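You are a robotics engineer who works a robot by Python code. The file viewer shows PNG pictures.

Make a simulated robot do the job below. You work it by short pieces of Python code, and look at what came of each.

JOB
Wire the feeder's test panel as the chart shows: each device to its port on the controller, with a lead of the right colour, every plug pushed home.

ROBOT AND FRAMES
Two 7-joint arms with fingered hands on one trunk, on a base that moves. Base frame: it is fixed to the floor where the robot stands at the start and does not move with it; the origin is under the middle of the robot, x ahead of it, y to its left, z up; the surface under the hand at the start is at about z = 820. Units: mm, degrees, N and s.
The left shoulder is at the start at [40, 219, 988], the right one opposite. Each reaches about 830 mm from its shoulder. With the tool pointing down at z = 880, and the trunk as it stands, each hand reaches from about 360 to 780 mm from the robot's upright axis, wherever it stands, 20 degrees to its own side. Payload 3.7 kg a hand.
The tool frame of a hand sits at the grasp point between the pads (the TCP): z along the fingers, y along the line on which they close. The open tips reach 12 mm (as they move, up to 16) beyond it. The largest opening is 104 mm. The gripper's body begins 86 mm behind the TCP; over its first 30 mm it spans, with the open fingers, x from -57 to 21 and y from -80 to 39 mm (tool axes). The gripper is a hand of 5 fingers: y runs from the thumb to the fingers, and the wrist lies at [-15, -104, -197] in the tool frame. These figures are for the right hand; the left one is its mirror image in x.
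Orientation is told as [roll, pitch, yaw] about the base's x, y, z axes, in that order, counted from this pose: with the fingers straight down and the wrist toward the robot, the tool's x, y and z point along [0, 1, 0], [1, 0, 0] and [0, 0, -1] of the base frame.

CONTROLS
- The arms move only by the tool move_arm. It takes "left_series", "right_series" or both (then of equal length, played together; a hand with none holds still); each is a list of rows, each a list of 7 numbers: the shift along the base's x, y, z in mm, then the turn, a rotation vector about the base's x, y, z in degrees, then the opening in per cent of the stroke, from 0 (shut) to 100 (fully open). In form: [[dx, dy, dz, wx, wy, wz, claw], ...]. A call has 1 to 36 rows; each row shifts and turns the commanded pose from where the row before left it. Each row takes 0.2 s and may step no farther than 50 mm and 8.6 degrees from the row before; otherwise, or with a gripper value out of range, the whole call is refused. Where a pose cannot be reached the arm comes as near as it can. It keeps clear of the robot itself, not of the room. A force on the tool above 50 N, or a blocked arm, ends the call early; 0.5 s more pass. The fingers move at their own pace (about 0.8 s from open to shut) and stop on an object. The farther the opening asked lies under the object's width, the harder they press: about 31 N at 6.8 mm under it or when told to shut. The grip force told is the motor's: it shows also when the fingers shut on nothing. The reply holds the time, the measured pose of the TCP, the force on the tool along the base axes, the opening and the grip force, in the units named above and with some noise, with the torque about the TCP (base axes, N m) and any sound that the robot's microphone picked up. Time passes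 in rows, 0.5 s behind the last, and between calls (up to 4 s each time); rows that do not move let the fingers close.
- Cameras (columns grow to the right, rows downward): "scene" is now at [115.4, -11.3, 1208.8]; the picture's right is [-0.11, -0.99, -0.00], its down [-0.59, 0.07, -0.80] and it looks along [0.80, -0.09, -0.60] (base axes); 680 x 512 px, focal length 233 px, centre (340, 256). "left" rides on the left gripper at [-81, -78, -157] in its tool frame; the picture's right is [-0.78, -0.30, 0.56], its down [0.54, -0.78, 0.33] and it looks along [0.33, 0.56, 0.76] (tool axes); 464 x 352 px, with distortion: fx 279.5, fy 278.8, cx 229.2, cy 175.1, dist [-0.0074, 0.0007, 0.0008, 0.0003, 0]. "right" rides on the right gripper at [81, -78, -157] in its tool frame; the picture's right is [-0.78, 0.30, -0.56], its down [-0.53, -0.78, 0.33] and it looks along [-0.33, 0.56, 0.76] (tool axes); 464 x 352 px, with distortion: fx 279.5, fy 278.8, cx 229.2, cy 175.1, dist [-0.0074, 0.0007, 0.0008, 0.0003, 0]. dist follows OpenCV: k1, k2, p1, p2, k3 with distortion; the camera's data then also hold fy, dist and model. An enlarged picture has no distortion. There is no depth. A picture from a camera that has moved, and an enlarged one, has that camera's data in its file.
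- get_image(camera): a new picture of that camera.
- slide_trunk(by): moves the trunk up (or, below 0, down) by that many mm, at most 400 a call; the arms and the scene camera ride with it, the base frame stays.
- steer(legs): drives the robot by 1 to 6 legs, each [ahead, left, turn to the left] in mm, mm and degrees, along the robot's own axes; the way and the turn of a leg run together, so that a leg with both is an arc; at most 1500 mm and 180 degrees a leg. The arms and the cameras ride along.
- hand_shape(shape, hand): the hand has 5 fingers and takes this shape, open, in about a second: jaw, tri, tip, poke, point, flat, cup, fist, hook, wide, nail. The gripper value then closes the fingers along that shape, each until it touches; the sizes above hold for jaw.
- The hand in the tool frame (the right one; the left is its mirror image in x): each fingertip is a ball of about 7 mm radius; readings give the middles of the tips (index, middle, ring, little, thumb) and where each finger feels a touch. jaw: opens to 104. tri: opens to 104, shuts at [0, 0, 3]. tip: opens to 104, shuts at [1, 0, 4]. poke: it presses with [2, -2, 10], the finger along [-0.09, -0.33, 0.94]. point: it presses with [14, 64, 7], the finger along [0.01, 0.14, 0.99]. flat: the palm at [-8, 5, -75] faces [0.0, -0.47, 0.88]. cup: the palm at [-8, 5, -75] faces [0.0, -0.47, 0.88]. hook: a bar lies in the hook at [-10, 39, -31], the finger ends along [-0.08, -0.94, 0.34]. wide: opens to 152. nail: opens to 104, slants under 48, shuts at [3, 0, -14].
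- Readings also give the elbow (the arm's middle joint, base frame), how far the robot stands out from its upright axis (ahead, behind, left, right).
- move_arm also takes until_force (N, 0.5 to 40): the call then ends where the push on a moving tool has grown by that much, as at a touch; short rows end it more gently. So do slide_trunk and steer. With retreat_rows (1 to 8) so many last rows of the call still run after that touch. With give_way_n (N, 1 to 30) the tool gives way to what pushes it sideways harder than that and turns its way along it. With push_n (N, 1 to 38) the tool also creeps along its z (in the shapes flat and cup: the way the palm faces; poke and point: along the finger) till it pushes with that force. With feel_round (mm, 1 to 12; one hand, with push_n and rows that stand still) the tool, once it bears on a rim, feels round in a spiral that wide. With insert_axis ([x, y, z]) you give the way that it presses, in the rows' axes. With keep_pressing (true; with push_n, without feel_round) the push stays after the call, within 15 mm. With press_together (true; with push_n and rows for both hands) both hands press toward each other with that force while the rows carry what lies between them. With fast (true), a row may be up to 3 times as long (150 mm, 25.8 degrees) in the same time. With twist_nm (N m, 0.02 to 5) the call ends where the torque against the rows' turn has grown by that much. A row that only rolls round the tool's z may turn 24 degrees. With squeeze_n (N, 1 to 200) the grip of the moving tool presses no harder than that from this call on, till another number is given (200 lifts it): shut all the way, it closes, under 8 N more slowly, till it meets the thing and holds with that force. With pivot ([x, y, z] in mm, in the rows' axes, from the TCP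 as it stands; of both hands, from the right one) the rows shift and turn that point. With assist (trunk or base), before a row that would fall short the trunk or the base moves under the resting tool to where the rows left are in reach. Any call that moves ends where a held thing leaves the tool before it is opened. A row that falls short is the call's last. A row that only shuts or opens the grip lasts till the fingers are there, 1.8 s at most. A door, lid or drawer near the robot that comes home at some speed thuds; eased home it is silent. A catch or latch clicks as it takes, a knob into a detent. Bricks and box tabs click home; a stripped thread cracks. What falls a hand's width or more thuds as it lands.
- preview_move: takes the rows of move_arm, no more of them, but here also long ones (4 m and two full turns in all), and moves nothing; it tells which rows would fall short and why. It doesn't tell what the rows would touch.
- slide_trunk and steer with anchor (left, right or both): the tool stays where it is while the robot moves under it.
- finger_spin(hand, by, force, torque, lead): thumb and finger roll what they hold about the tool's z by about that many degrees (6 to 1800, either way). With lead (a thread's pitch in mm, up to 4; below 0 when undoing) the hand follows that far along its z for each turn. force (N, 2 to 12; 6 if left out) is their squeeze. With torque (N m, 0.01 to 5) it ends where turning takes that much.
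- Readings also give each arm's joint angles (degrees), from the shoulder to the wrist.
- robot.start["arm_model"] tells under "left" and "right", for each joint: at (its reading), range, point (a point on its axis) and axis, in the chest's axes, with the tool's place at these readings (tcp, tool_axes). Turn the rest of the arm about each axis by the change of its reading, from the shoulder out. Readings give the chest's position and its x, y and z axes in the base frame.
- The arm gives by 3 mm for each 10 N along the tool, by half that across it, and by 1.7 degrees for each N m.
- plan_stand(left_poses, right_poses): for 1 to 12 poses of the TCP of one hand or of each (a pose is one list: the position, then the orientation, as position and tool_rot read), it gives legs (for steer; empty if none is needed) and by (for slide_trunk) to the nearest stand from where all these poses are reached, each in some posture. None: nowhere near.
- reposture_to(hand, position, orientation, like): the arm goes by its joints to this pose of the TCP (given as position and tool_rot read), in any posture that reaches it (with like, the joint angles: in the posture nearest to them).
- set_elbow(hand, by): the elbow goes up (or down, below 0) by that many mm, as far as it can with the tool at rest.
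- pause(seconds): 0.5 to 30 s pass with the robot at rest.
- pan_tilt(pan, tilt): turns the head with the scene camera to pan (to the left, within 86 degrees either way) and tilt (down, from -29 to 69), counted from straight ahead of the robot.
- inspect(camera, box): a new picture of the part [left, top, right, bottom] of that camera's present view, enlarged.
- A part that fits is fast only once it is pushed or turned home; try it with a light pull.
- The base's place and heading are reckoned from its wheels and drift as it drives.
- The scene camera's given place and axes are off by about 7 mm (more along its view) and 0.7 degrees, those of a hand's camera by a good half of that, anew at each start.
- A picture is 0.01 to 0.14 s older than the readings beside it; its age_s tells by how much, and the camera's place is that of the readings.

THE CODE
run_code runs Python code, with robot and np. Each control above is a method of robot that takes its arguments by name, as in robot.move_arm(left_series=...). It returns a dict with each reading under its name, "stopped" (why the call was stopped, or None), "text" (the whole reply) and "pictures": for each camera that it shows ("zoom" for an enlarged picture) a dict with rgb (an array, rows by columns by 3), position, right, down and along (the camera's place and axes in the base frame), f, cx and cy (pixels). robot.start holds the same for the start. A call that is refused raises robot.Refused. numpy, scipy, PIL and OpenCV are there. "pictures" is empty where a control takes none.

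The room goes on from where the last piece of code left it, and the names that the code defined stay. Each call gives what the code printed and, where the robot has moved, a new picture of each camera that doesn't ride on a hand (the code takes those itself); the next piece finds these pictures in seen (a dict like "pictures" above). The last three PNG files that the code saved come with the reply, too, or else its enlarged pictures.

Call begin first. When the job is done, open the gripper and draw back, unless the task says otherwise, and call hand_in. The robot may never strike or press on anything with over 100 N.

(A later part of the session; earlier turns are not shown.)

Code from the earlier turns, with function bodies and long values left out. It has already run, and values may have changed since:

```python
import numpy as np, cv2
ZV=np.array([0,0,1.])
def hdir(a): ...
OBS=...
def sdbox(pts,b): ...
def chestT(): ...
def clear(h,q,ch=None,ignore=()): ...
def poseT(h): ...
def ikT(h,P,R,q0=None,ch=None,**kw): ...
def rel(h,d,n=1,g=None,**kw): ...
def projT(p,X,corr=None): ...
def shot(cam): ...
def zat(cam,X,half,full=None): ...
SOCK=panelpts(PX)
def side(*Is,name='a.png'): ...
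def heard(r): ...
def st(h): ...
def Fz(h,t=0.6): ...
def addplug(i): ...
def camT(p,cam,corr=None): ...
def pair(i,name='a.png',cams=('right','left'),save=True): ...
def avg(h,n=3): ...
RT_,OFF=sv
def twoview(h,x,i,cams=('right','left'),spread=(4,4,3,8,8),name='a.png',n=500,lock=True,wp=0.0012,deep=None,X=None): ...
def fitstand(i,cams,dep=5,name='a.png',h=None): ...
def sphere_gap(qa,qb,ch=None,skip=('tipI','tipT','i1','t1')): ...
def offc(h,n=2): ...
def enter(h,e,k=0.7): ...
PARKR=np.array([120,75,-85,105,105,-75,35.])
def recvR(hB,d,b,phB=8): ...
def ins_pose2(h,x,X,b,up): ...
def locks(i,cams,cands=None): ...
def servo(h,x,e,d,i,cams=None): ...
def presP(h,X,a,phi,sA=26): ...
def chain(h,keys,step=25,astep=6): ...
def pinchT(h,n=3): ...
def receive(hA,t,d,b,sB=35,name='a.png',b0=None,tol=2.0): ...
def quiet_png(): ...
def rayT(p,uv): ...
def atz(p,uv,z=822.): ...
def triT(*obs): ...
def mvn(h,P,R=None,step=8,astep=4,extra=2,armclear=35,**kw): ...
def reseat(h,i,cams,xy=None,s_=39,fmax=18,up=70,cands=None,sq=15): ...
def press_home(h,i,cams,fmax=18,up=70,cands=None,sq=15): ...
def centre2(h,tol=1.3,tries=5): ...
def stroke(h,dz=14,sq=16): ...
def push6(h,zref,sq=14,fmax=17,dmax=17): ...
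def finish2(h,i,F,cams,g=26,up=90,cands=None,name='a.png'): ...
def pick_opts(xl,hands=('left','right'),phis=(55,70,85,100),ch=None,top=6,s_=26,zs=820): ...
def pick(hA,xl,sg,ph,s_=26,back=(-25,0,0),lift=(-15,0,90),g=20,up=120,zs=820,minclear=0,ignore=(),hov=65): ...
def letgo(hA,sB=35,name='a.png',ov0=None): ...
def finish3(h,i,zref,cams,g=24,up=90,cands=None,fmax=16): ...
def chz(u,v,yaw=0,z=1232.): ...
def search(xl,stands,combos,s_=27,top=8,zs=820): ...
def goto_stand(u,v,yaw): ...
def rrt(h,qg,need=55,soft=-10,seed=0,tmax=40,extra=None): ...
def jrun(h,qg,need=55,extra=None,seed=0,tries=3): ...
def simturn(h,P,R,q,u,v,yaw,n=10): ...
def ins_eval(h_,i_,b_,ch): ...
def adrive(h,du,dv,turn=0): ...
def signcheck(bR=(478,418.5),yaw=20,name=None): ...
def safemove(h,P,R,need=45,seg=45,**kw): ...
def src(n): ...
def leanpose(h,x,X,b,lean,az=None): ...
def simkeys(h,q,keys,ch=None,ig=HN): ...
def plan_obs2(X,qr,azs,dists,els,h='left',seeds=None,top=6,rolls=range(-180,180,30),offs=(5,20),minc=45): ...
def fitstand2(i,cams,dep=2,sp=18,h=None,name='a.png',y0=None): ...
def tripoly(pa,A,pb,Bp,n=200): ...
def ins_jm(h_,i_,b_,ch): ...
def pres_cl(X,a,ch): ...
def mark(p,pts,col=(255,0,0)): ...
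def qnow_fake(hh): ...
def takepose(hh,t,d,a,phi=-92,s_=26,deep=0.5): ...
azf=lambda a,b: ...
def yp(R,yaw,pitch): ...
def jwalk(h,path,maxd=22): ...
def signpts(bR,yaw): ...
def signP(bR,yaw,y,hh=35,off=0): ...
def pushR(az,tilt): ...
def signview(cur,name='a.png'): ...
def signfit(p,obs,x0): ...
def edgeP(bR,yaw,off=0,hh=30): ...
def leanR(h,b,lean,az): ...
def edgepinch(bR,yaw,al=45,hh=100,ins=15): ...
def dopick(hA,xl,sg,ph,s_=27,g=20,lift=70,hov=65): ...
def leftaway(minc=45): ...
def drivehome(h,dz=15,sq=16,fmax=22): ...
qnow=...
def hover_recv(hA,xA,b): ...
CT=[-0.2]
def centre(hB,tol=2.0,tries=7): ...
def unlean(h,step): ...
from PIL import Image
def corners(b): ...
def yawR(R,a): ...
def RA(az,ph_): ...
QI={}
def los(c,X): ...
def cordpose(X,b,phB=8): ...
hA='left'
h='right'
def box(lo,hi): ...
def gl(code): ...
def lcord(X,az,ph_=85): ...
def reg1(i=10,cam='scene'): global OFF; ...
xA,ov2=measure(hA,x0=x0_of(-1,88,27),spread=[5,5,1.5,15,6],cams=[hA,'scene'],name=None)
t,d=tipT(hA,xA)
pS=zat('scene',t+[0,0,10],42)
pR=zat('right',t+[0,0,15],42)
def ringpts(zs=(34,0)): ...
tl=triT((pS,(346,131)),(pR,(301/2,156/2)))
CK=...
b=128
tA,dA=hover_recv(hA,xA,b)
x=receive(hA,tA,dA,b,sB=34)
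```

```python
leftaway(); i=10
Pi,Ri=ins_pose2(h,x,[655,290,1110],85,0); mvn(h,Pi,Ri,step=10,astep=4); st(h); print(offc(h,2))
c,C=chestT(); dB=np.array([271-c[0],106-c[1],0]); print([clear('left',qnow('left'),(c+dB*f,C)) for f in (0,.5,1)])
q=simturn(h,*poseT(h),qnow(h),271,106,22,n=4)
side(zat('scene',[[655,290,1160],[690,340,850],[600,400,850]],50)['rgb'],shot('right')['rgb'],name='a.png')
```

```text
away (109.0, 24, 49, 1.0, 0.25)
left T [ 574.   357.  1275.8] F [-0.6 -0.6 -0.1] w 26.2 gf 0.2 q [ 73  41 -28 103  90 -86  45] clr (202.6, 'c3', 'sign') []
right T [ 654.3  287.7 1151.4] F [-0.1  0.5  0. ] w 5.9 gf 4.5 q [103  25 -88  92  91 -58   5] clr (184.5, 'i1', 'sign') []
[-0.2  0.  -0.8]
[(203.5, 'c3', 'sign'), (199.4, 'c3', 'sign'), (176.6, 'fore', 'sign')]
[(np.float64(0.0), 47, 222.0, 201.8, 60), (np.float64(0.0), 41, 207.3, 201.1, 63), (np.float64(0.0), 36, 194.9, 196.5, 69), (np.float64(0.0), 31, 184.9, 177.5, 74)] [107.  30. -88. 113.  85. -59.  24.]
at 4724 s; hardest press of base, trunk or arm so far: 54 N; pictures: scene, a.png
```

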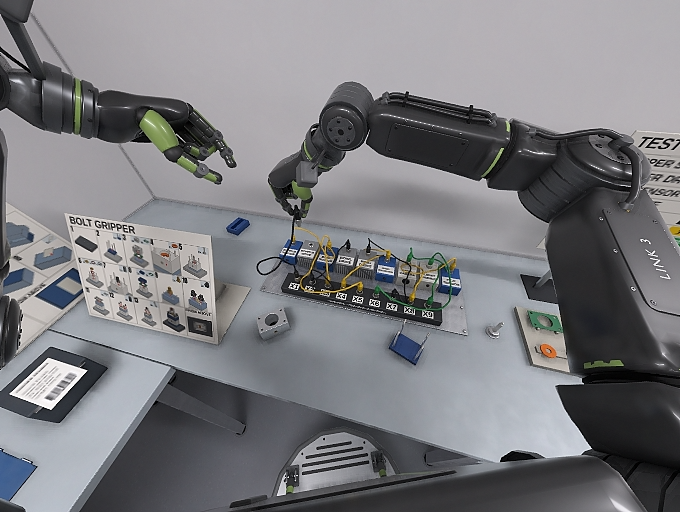

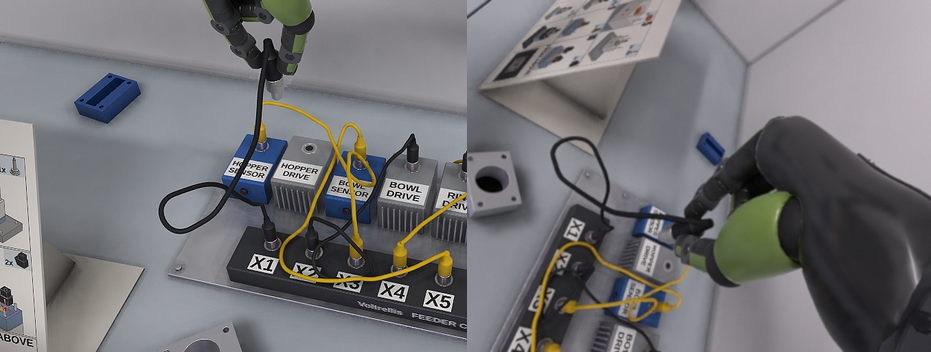

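```python
adrive(h,dB[0],dB[1]); reg1(); print(chestT()[0],offc(h,2))
qs=[ikT(h,*ins_pose2(h,x,SOCK[i],64,u_),QI[10,60])[0] for u_ in (-10,60,140)]
Oo=plan_obs2(SOCK[10],qs,[105,115,125,135,145],[400,480],[42,52],seeds=[[69,50,-45,80,110,-79,-95],[80,26,-63,45,116,-102,-108]],rolls=(60,90,120),offs=(20,),top=0,minc=55)
seen_=set()
for o in Oo:
    if o[1:6] in seen_: continue
    seen_.add(o[1:6]); c=SOCK[10]+o[2]*(hdir(o[1])*np.cos(np.radians(o[3]))+ZV*np.sin(np.radians(o[3])))
    print(round(o[0]),o[1:6],np.round(o[8]).astype(int),o[9:11],'los',round(los(c,SOCK[10])),round(sdbox(np.linspace(c,SOCK[10],200),OBS['plug9']).min()))
    if len(seen_)>11: break
```

```text
None [] chest [ 270.8  106.5 1234.1] 22 tcp [ 652.   289.  1151.1] [107  29 -88 113  85 -60  24] (188.2, 'fore', 'chart') 5.9
reg1 0.48 [-0.8 -1.   0. ]
[ 270.4  105.6 1234.1] [-0.6  0.  -0.8]
135 (135, 480, 42, 60, 20) [ 69  40 -42  64 110 -83 -80] ((90.4, 'fore', 'sign'), 136) los 44 37
134 (145, 480, 42, 90, 20) [ 62  46 -37  92 101 -78 -83] ((82.8, 't1', 'sign'), 98) los 23 44
133 (145, 480, 52, 60, 20) [ 74  39 -46  77  97 -80 -54] ((114.7, 't1', 'sign'), 96) los 78 45
132 (135, 480, 42, 90, 20) [  72   42  -46   74  110  -84 -101] ((91.7, 'cam', 'sign'), 121) los 44 37
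130 (135, 480, 52, 60, 20) [ 83  34 -56  57 108 -84 -73] ((125.2, 'fore', 'sign'), 94) los 90 39
130 (135, 480, 42, 120, 20) [  72   46  -49   87  109  -84 -121] ((76.4, 'i2', 'sign'), 97) los 44 37
125 (145, 480, 42, 60, 20) [ 56  46 -30  86 100 -76 -62] ((62.7, 't2', 'sign'), 134) los 23 44
124 (145, 480, 42, 120, 20) [  65   48  -42  102  100  -79 -103] ((86.0, 't1', 'sign'), 72) los 23 44
123 (135, 480, 52, 90, 20) [ 86  33 -60  65 110 -87 -95] ((141.5, 'fore', 'sign'), 77) los 90 39
120 (125, 480, 42, 60, 20) [  82   26  -46   28  109  -97 -102] ((88.9, 'cam', 'sign'), 136) los 74 29
119 (125, 480, 42, 90, 20) [  81   33  -52   49  114  -96 -119] ((88.9, 'cam', 'sign'), 119) los 74 29
119 (125, 480, 42, 120, 20) [  78   40  -53   69  113  -94 -137] ((78.6, 'i2', 'sign'), 120) los 74 29
at 4728 s; hardest press of base, trunk or arm so far: 54 N; pictures: scene, 7841_zoom.png
```

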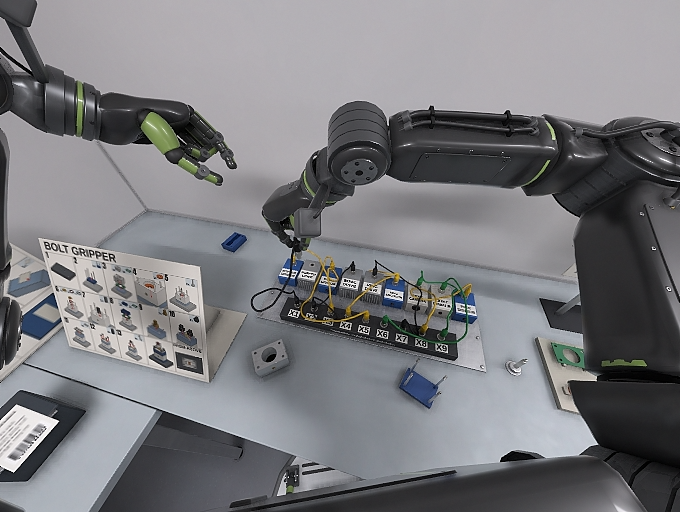

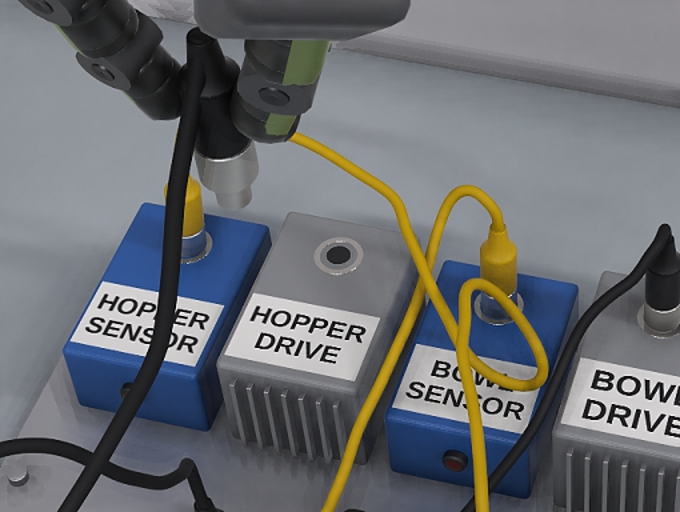

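```python
OD=[o for o in Oo if o[1:6]==(125,480,42,90,20)][0]
Pi,Ri=ins_pose2(h,x,SOCK[i]+[-45,-5,0],70,190); mvn(h,Pi,Ri,step=10,astep=4); st(h)
jrun('left',OD[8],need=55)
SHIFT={}; locks(i,('left','scene'),cands=[])
Pi,Ri=ins_pose2(h,x,SOCK[i]+[-6,0,0],64,85); mvn(h,Pi,Ri,step=8,astep=4); st(h); print(offc(h,2))
cams=('right','left','scene'); ims=[zat(c_,[SOCK[i],SOCK[i]+[0,0,130],SOCK[i]+[-90,30,0]],30)['rgb'] for c_ in cams]; side(*ims,name='a.png')
```

```text
right T [ 781.   340.2 1106.6] F [-0.4 -0.5  0.3] w 5.9 gf 5.4 q [100  20 -92  86  78 -56  21] clr (176.3, 'c3', 'wall') []
  path [[81, 33, -52, 49, 114, -96, -119]]
left T [ 755.5  513.1 1124.3] F [ 0.1  0.2 -0.6] w 26.2 gf 0.0 q [  80   33  -51   51  114  -95 -118] clr (89.6, 'cam', 'sign') []
  lock left 0.47 [ 0.3 -0.6  0.7]
  lock scene 0.48 [0. 0. 0.]
right T [ 823.2  346.8 1003. ] F [-0.5  0.   0.1] w 5.9 gf 5.4 q [ 91  17 -98  78  67 -48  27] clr (89.0, 'tipI', 'plug9') []
[-1.1  0.  -0.5]
at 4740 s; hardest press of base, trunk or arm so far: 54 N; pictures: scene, a.png
```

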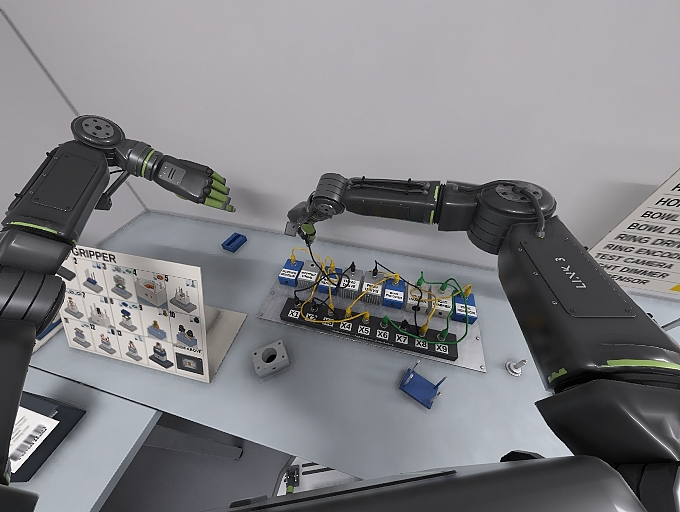

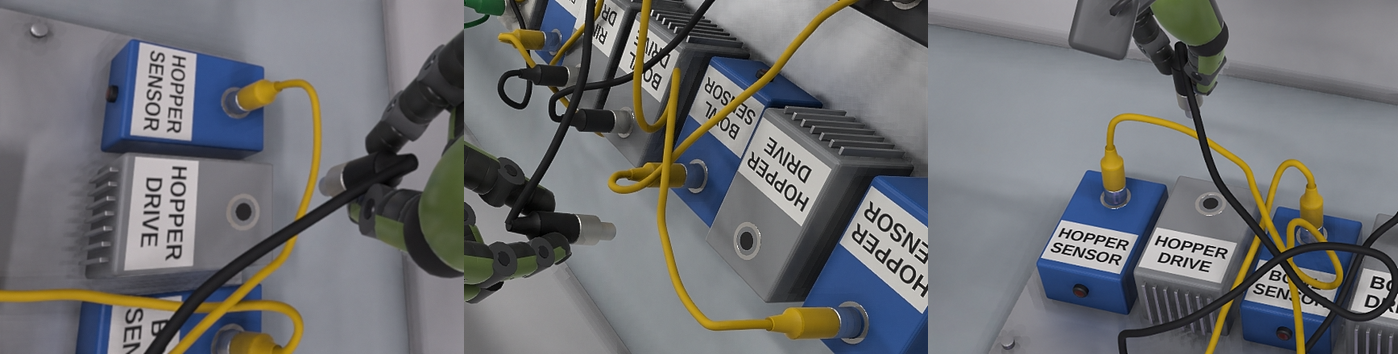

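```python
Pi,Ri=ins_pose2(h,x,SOCK[i]+[-5,2,0],64,45); mvn(h,Pi,Ri,step=7); locks(i,(h,),cands=[])
Pi,Ri=ins_pose2(h,x,SOCK[i]+[-2,1,0],64,18); mvn(h,Pi,Ri,step=5); print(offc(h,2))
x,e,d,ov=twoview(h,x,i,cams,spread=(4,4,3,10,10)); side(*ov,name='a.png')
```

```text
lock right 0.45 [ 0.2 -0.9 -0. ]
[-1.2  0.   0. ]
[('right', 0.41, [1.1, -1.3, 0.5]), ('left', 0.48, [0.5, -0.7, 0.9]), ('scene', 0.34, [-0.0, 0.0, -0.0])] 
  tip-sock [-2.2 -1.3 19.3] tilt [ 2.8 -0.1] sc 0.59 x [37.8 -0.6 -0.   5.5 -1.9]
at 4745 s; hardest press of base, trunk or arm so far: 54 N; pictures: scene, a.png
```

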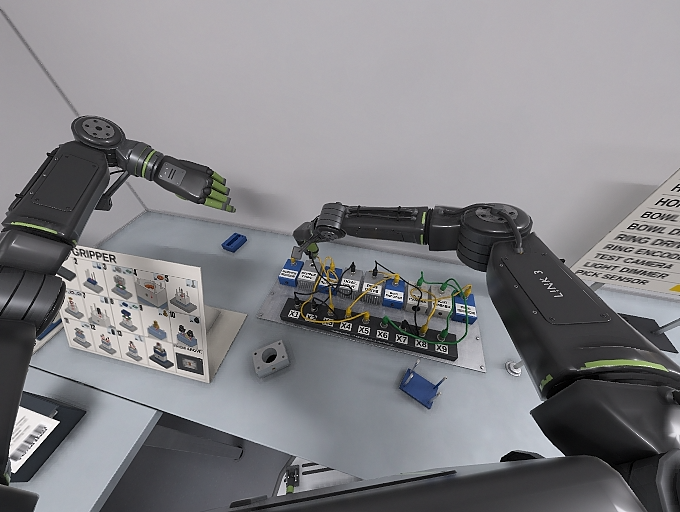

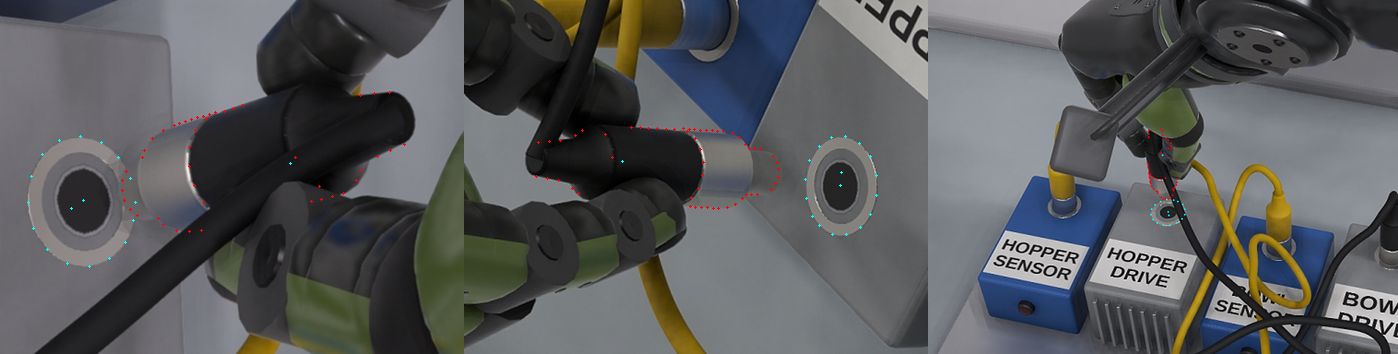

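```python
x,e,d=servo(h,x,e,d,i,cams); print(e,offc(h,2)); R2=poseT(h)[1]; print('lean',np.degrees(np.arctan2(-R2[2,0],-R2[2,2])))
```

```text
[('right', 0.28, [-0.9, 0.8, -0.5]), ('left', 0.33, [0.3, -0.8, 0.9]), ('scene', 0.16, [-0.0, 0.0, -0.0])] 
  tip-sock [0.2 0.2 2.5] tilt [0.8 0. ] sc 0.58 x [36.5  3.1 -1.1  5.4 -1.8]
[0.2 0.2 2.5] [ 0.2  0.  -0.5]
lean 6.099999999999999
at 4747 s; hardest press of base, trunk or arm so far: 54 N; pictures: scene, a.png
```

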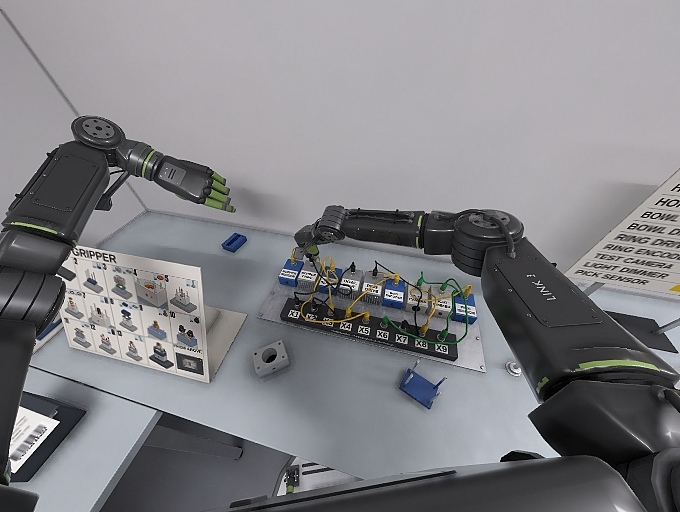

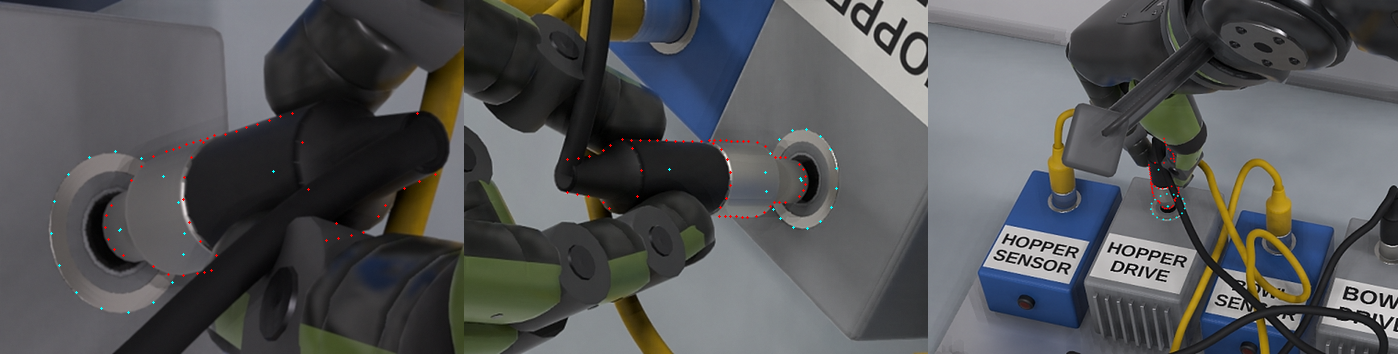

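```python
zref,dep=enter(h,e); y,_=fitstand(i,cams,dep=max(dep-1.5,1),h=h); print(offc(h,3))
```

```text
enter depth -0.1 [] w 5.9 [0.8 0.1 0.5]
standing [ 0.3 -0.4 -0.6  2.3 -1.4] 0.48
[0.3 0.  1.2]
at 4752 s; hardest press of base, trunk or arm so far: 54 N; pictures: scene, a.png
```

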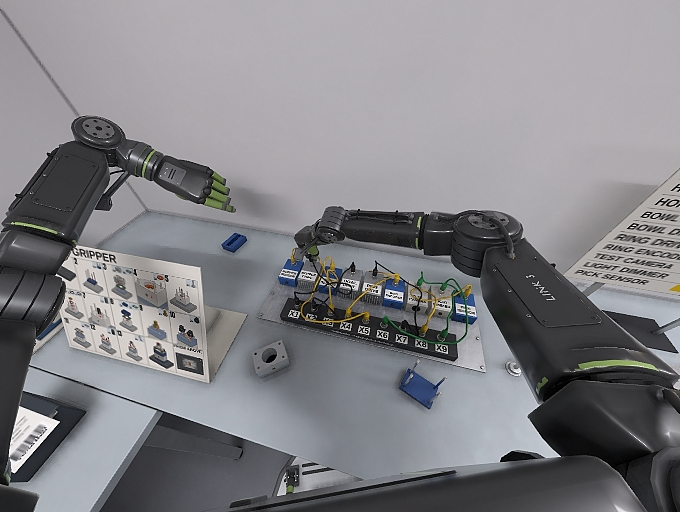

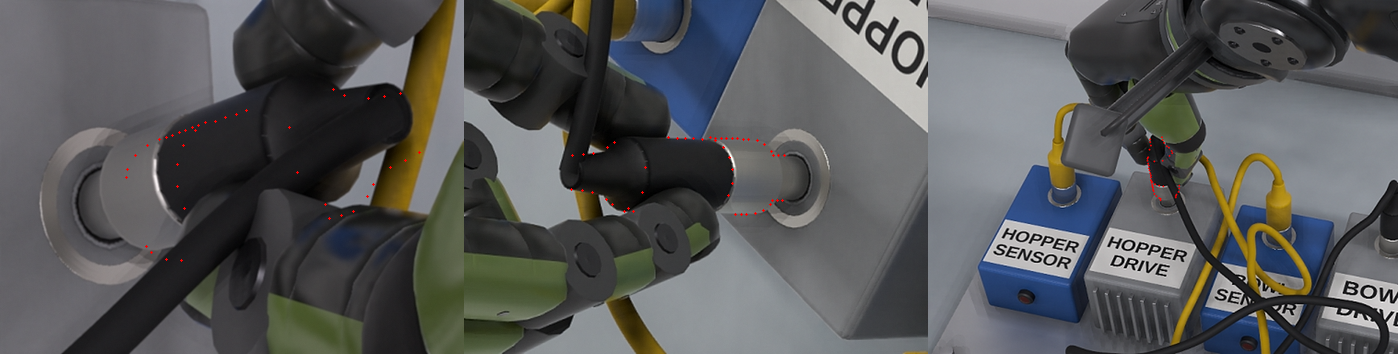

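```python
r=rel(h,[0,0,-4],n=4,until_force=3.5); print(zref-poseT(h)[0][2],r['stopped'],Fz(h,.5))
side(*[zat(c_,SOCK[i]+ZV*4,11)['rgb'] for c_ in ('right','left')],name='b.png')
SHIFT[('right',i)]=np.array([0.2,-0.6,0.]); y,_=fitstand(i,('left','right','scene'),dep=2,h=h); print(offc(h,3))
```

```text
1.243264374994851 None [-0.6  0.5  3.4]
standing [ 0.3 -0.2  1.6  2.7 -1.5] 0.61
[-0.   0.   1.1]
at 4755 s; hardest press of base, trunk or arm so far: 54 N; pictures: scene, b.png, a.png
```

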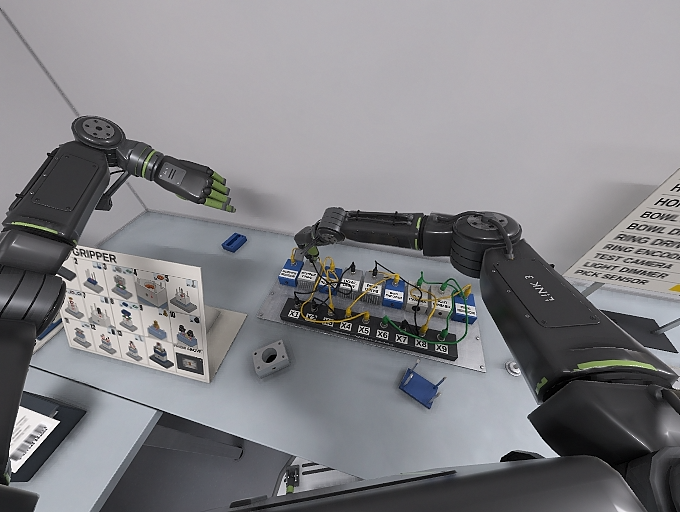

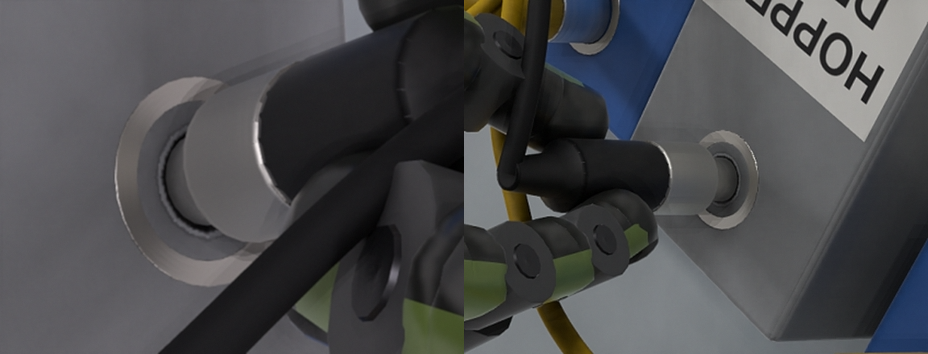

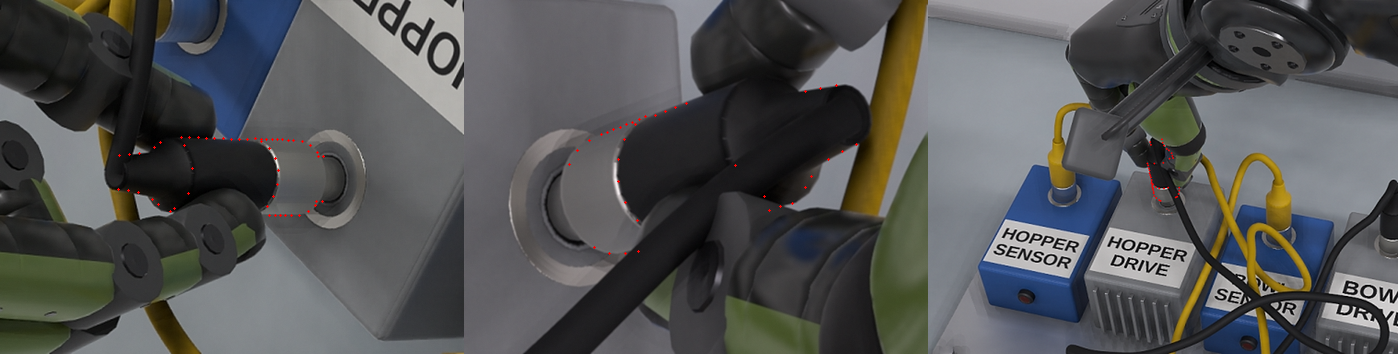

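```python
rel(h,[0.7,-0.3,0.5],n=1)
snap=drivehome(h,dz=14); print(snap)
ims=pair(i,name='b.png',cams=('right','left','scene'))
```

```text
stroke 9.5 [-1.5 -0.9 12.7] ['heard: snap'] w 6.6
True
at 4758 s; hardest press of base, trunk or arm so far: 54 N; pictures: scene, b.png
```

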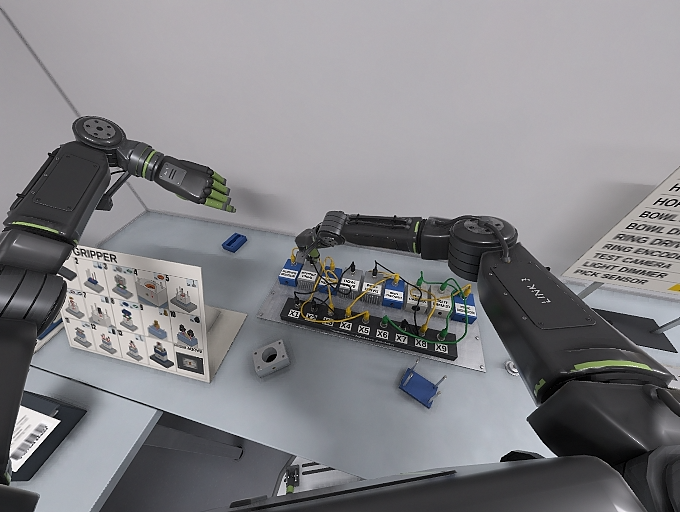

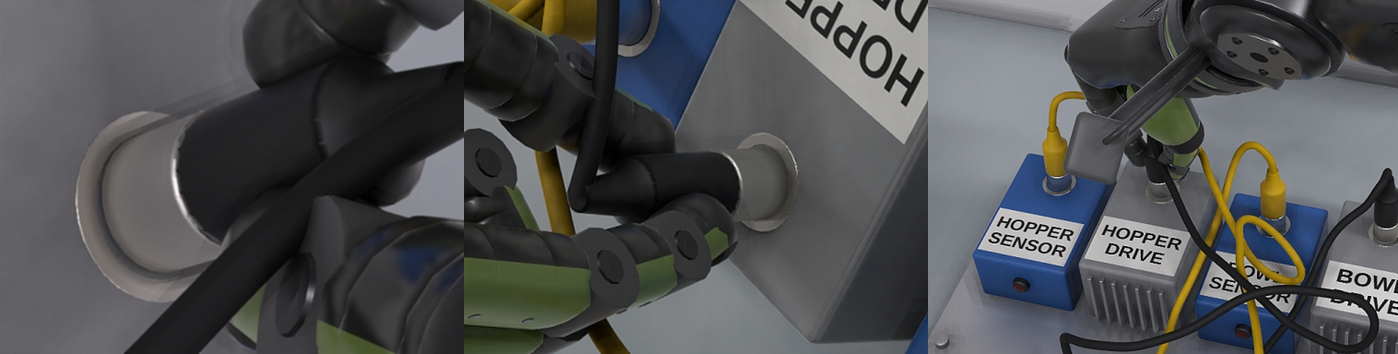

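```python
F=Fz(h,.5); print(F)
if F[2]<14: r=rel(h,[0,0,-2],n=1); F=RT_.T@np.array(r[h+'_wrist_force']); print('seat',F,heard(r))
r=rel(h,[0,0,float(np.clip((F[2]-5)/1.8,0,8))],n=2); r2=rel(h,[0,0,0],g=18); r3=rel(h,[0,0,85],n=9,until_force=3); addplug(i); print(heard(r),heard(r2),heard(r3),r3['stopped']); st(h)
y=fitstand(i,cams,dep=10,name='a.png')[0]; side(*[zat(c_,SOCK[i]+ZV*6,16)['rgb'] for c_ in cams],name='b.png')
```

```text
[-0.9 -1.2 12.2]
seat [-1.3 -0.8 14.7] []
[] [] [] None
right T [830.7 347.8 986.2] F [0.4 0.4 0.6] w 16.7 gf 0.2 q [ 88  17 -98  74  70 -46  23] clr (47.7, 'tipT', 'plug10') []
standing [ 1.8  0.7 12.5 -1.3 -2.5] 0.73
at 4768 s; hardest press of base, trunk or arm so far: 54 N; pictures: scene, a.png, b.png
```

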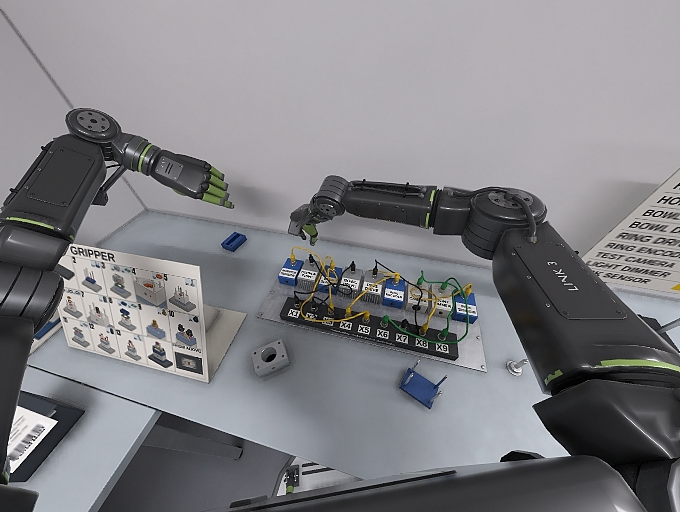

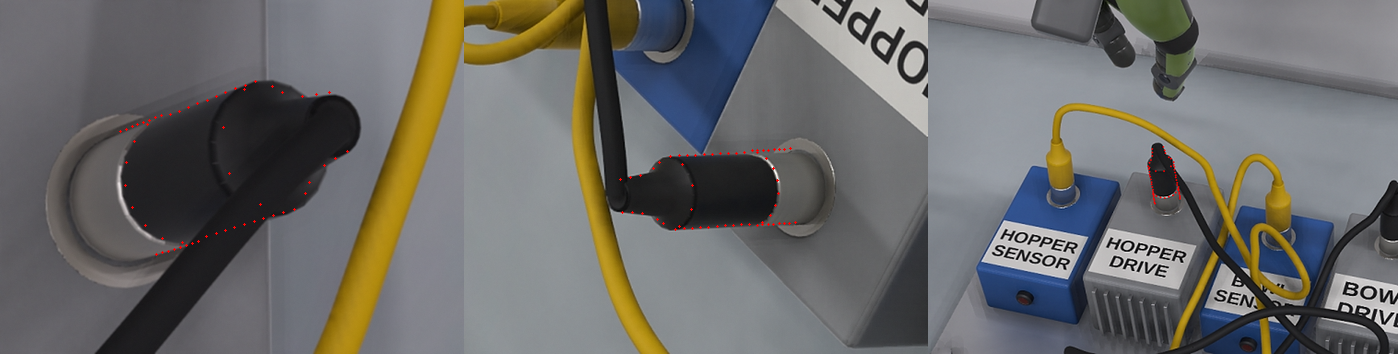

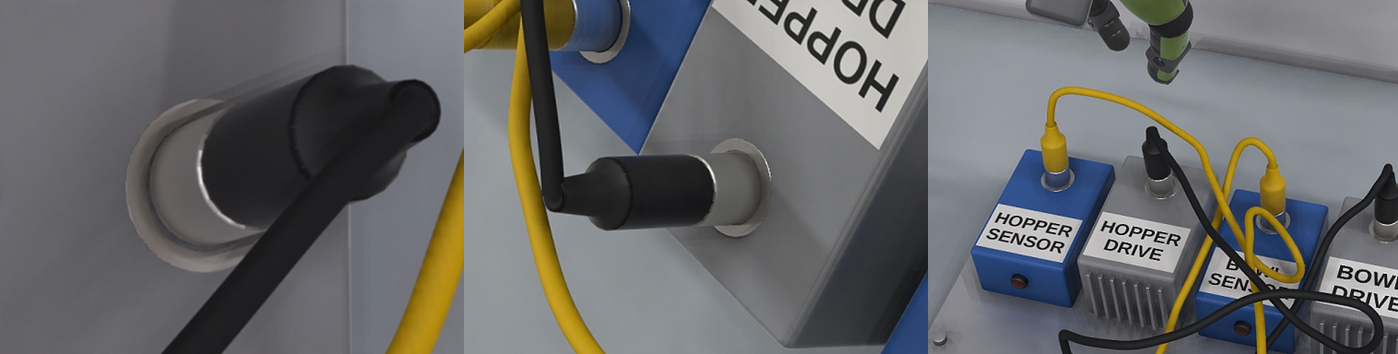

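```python
print(clear('left',qnow('left')))
rel(h,[-10,-30,80],n=4); jrun('right',PARKR,need=55)
from PIL import ImageDraw
def crop(cam,X,half=17,size=300,up=10,full=None):
    p=zat(cam,X+ZV*up,half,full); o,_=camT(p,cam); m=half/np.linalg.norm(X-o)*p['f']; u,v=projT(p,X+ZV*up)
    return Image.fromarray(p['rgb']).transform((size,size),Image.EXTENT,(u-m,v-m,u+m,v+m),Image.BICUBIC)
NAMES=['X%d'%(k+1) for k in range(9)]+['dev%d'%(k+1) for k in range(9)]
def montage(cam,idx,name,cols=5,size=280,half=20,up=9):
    O=Image.new('RGB',(cols*size,size*int(np.ceil(len(idx)/cols)))); full=shot(cam)
    for n_,k in enumerate(idx):
        I=crop(cam,SOCK[k],half,size,up,full); ImageDraw.Draw(I).text((4,4),NAMES[k],fill=(255,0,0)); O.paste(I,((n_%cols)*size,(n_//cols)*size))
    O.save(name)
montage('scene',range(9),'a.png'); montage('scene',range(9,18),'b.png'); montage('left',[0,1,2,3,4,9,10,11,12,13],'c.png')
```

```text
(96.9, 'cam', 'sign')
  path [[120, 75, -85, 105, 105, -75, 35]]
right T [ 790.8    1.4 1264.2] F [-0.3  0.7  0.2] w 16.7 gf 0.2 q [112  75 -76 106 103 -76  36] clr (154.8, 'fore', 'chart') []
at 4772 s; hardest press of base, trunk or arm so far: 54 N; pictures: scene, a.png, b.png, c.png
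```

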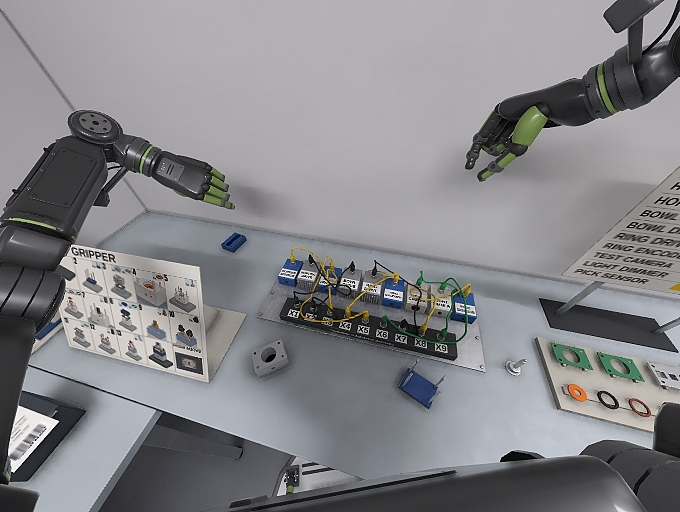

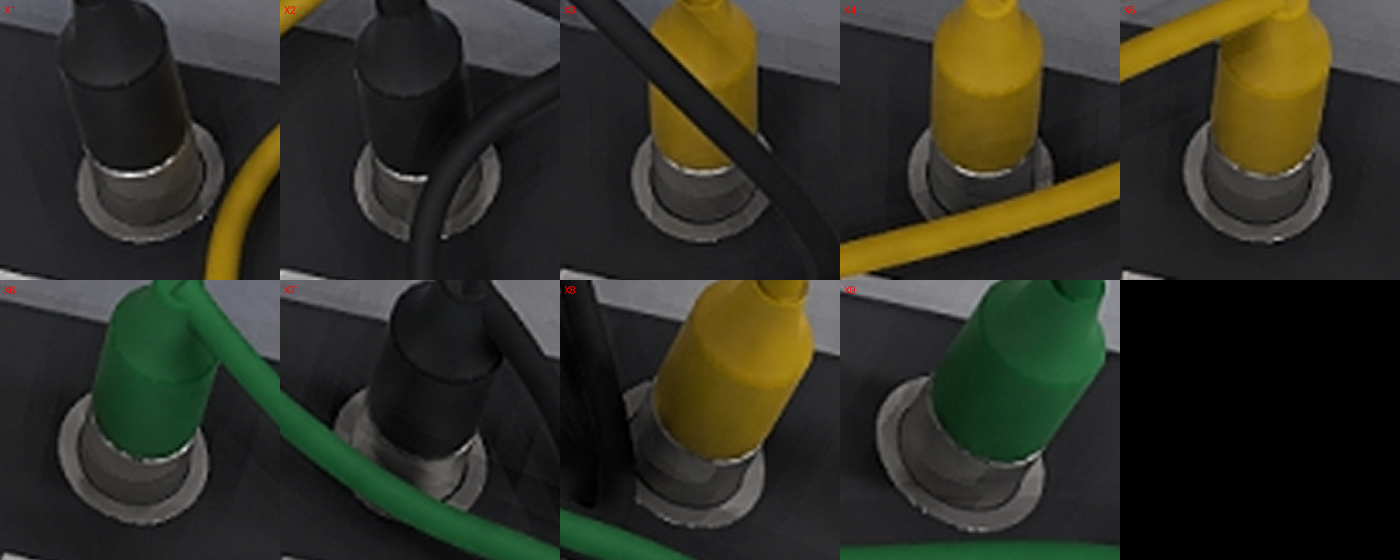

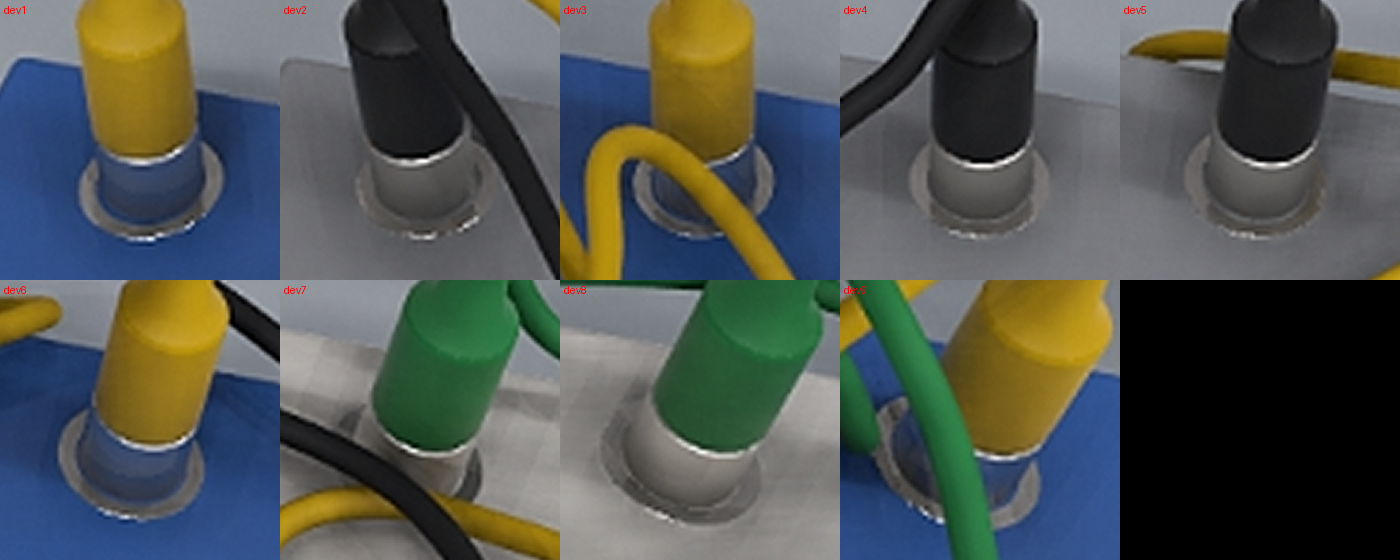

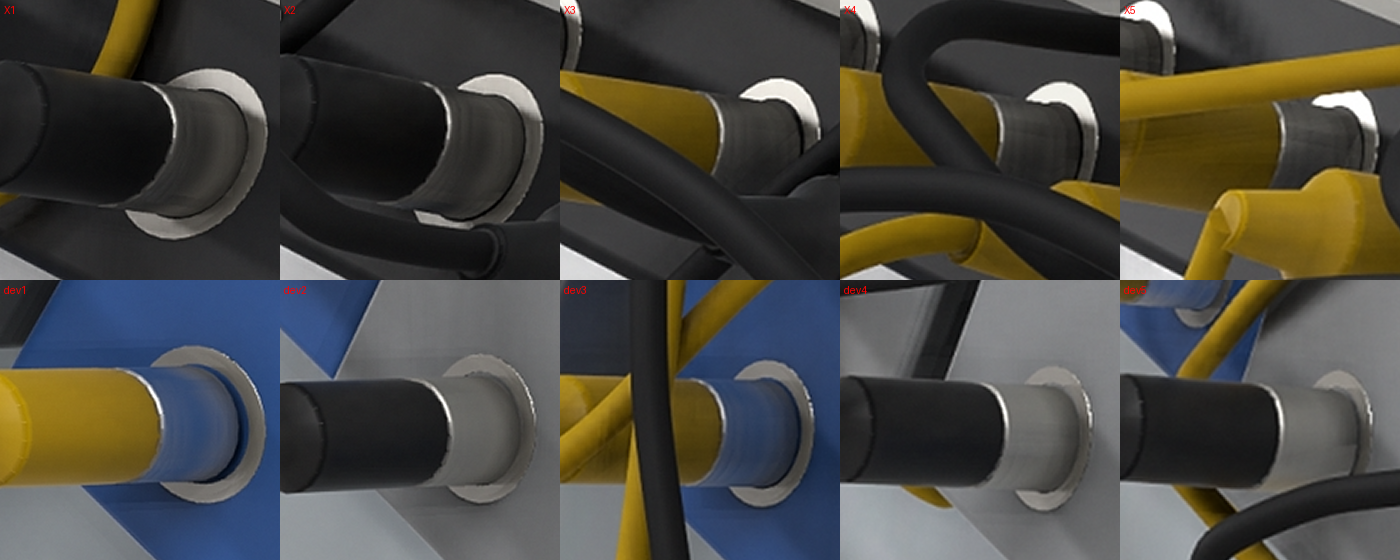

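```python
montage('left',[9,10,11,12],'a.png',cols=4,size=360,half=14,up=4)
montage('scene',[9,10,11,14],'b.png',cols=4,size=360,half=14,up=4)
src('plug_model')
```

```text
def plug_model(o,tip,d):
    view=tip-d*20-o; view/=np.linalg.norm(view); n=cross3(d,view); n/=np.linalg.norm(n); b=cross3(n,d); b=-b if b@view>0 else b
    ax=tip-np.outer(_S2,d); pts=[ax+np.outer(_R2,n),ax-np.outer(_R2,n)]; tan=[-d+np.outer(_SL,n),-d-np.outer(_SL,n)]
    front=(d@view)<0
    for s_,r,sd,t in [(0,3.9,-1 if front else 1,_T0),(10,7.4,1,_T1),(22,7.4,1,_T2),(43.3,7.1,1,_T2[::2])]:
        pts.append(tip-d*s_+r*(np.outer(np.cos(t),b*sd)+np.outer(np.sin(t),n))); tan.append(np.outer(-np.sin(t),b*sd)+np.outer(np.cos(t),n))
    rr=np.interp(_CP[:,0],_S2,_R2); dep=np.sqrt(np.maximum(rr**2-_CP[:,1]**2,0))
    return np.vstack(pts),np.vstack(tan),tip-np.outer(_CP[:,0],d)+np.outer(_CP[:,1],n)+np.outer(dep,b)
at 4772 s; hardest press of base, trunk or arm so far: 54 N; pictures: a.png, b.png
```

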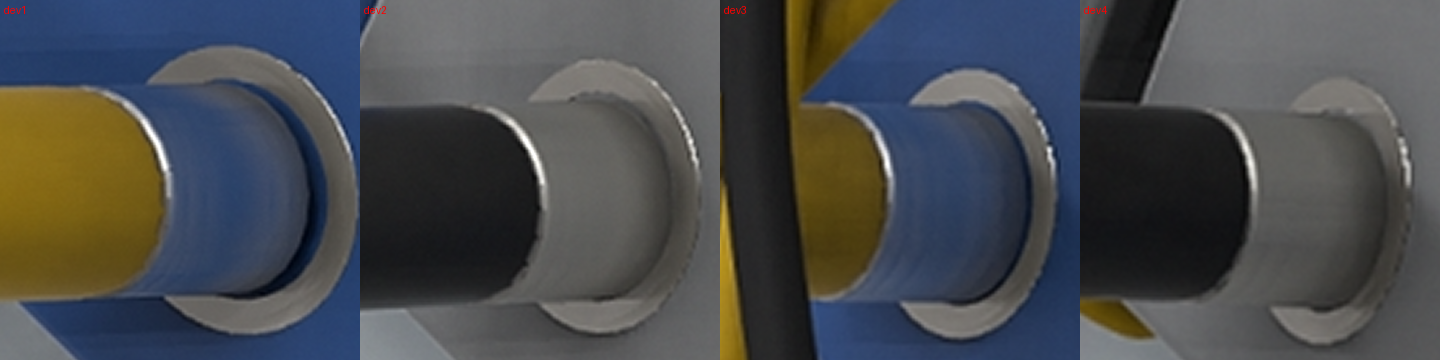

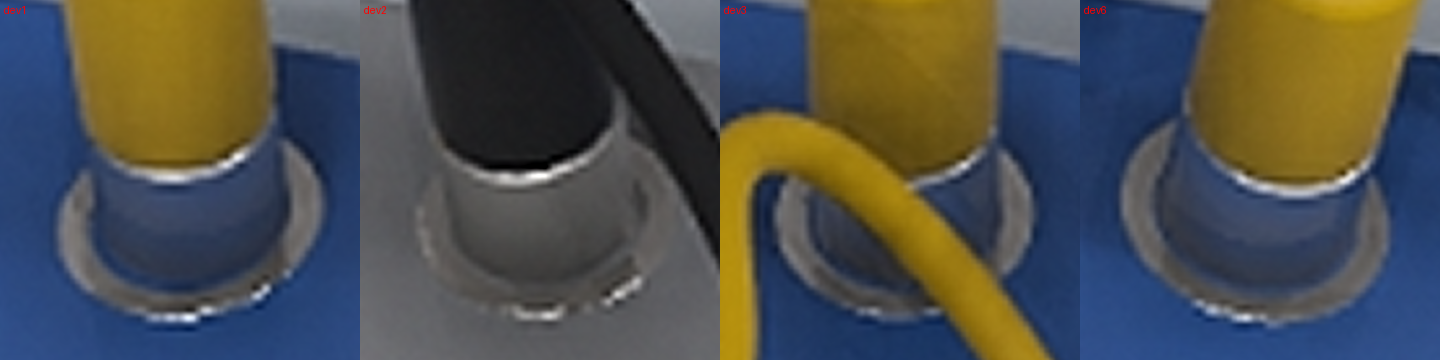

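```python
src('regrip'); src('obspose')
leftaway()
Xm=(SOCK[7]+SOCK[16])/2
Oo=plan_obs2(Xm,[qnow('left')],[180,210,240,270,300],[380],[42],h='right',seeds=[[90,30,-90,90,80,-70,40],[60,40,-80,120,30,-70,100],[70,50,-45,80,110,-79,-95]],rolls=(-120,-90,-60,-30,0,30,60),offs=(20,),top=12,minc=60)
```

```text
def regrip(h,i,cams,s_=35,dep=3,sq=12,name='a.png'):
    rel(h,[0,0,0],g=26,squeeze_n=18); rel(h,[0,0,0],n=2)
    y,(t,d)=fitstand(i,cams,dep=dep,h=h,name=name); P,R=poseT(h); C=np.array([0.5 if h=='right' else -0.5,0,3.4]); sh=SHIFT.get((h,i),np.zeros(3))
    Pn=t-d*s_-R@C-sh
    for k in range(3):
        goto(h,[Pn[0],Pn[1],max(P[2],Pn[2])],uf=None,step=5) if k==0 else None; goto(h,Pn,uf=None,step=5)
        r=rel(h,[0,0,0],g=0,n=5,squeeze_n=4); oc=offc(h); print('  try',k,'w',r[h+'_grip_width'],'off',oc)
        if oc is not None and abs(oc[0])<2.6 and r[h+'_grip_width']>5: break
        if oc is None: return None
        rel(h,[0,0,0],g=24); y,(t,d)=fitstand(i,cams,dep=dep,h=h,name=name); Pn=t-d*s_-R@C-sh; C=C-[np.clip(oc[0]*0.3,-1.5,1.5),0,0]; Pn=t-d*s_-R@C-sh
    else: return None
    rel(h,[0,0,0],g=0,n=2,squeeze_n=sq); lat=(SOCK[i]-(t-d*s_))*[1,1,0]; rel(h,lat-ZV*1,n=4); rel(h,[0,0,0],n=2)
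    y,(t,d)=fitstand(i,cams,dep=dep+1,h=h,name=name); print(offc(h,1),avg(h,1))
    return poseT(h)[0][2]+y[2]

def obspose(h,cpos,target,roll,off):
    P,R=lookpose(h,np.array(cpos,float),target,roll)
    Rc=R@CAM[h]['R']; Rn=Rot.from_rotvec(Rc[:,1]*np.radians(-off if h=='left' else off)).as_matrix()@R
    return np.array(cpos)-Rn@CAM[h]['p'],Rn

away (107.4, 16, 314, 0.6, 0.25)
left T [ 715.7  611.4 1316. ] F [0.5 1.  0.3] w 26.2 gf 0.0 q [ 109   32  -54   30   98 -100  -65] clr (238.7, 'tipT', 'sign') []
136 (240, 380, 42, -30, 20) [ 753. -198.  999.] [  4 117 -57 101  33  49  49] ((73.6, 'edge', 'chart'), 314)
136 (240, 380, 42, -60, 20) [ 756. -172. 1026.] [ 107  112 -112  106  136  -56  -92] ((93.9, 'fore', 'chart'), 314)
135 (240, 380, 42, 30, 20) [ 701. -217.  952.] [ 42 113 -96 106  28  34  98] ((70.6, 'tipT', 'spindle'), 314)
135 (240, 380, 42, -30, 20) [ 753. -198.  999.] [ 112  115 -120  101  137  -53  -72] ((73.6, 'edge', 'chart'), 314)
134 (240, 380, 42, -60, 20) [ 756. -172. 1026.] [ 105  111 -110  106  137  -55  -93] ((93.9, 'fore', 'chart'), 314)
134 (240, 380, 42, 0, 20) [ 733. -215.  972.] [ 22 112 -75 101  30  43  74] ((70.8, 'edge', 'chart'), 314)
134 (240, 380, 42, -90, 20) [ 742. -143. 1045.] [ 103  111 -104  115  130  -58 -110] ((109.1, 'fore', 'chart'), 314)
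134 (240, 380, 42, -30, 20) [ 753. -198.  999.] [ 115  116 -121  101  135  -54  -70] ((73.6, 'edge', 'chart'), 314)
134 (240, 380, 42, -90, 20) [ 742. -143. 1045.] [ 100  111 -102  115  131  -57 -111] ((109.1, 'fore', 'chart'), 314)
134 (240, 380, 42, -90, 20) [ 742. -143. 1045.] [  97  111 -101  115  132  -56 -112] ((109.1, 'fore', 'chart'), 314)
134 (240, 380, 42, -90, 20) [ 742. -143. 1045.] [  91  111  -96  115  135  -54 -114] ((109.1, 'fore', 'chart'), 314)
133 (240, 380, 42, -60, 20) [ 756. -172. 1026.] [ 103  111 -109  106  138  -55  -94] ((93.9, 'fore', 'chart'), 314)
at 4776 s; hardest press of base, trunk or arm so far: 54 N; pictures: scene
```

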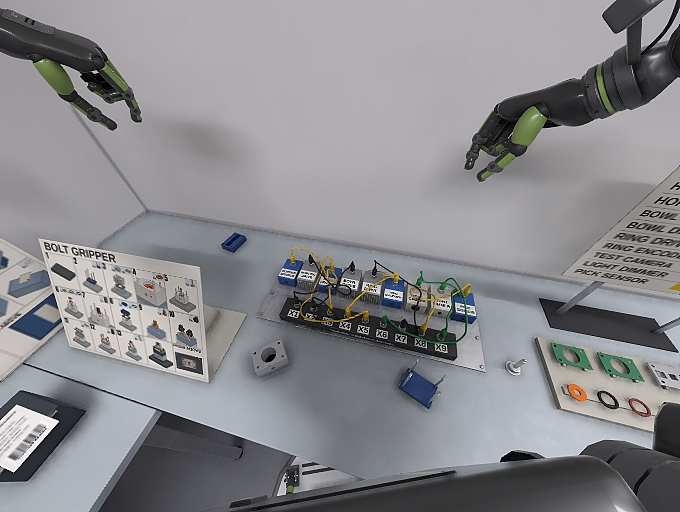

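```python
Oo=plan_obs2(Xm,[qnow('right')],[120,140,160,175],[360],[40],h='left',seeds=[[69,50,-45,80,110,-79,-95],[46,26,-59,122,29,-90,66],[20,20,-35,110,45,-30,75]],rolls=(-30,0,30,60,90),offs=(20,),top=12,minc=65)
```

```text
144 (140, 360, 40, 90, 20) [ 712.   57. 1026.] [ 81   7 -91 103  55 -40 -17] ((74.2, 'fore', 'sign'), 153)
134 (120, 360, 40, 60, 20) [ 760.   97. 1006.] [ 100    4 -121   81    3   18   72] ((89.7, 'tipT', 'plug13'), 182)
132 (120, 360, 40, 90, 20) [ 746.   69. 1026.] [ 105    0 -119   85  -12   19   62] ((119.0, 'tipI', 'plug6'), 149)
129 (160, 360, 40, 30, 20) [659.  80. 979.] [ 34   5 -70 120  -1 -73  43] ((69.0, 'tipT', 'plug5'), 133)
129 (160, 360, 40, 30, 20) [659.  80. 979.] [ 37   6 -73 120   0 -73  47] ((69.0, 'tipT', 'plug5'), 133)
128 (160, 360, 40, 90, 20) [ 684.   34. 1026.] [ 73  -3 -88 109  29 -67  12] ((68.7, 'fore', 'sign'), 139)
128 (160, 360, 40, 90, 20) [ 684.   34. 1026.] [ 73  -3 -87 109  29 -68  12] ((68.5, 'fore', 'sign'), 139)
128 (160, 360, 40, 90, 20) [ 684.   34. 1026.] [ 72  -3 -87 109  29 -68  11] ((68.2, 'fore', 'sign'), 139)
126 (175, 360, 40, 60, 20) [ 655.   38. 1006.] [ 50  -8 -83 114  -1 -91  39] ((79.9, 'tipT', 'post1'), 88)
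126 (175, 360, 40, 60, 20) [ 655.   38. 1006.] [ 46  -9 -80 114  -3 -91  34] ((79.9, 'tipT', 'post1'), 88)
126 (160, 360, 40, 90, 20) [ 684.   34. 1026.] [ 66  -4 -83 109  27 -71   5] ((67.0, 'fore', 'sign'), 139)
126 (175, 360, 40, 60, 20) [ 655.   38. 1006.] [ 59  -8 -88 114   5 -90  49] ((79.9, 'tipT', 'post1'), 88)
at 4776 s; hardest press of base, trunk or arm so far: 54 N; pictures: none, as the robot has not moved
```

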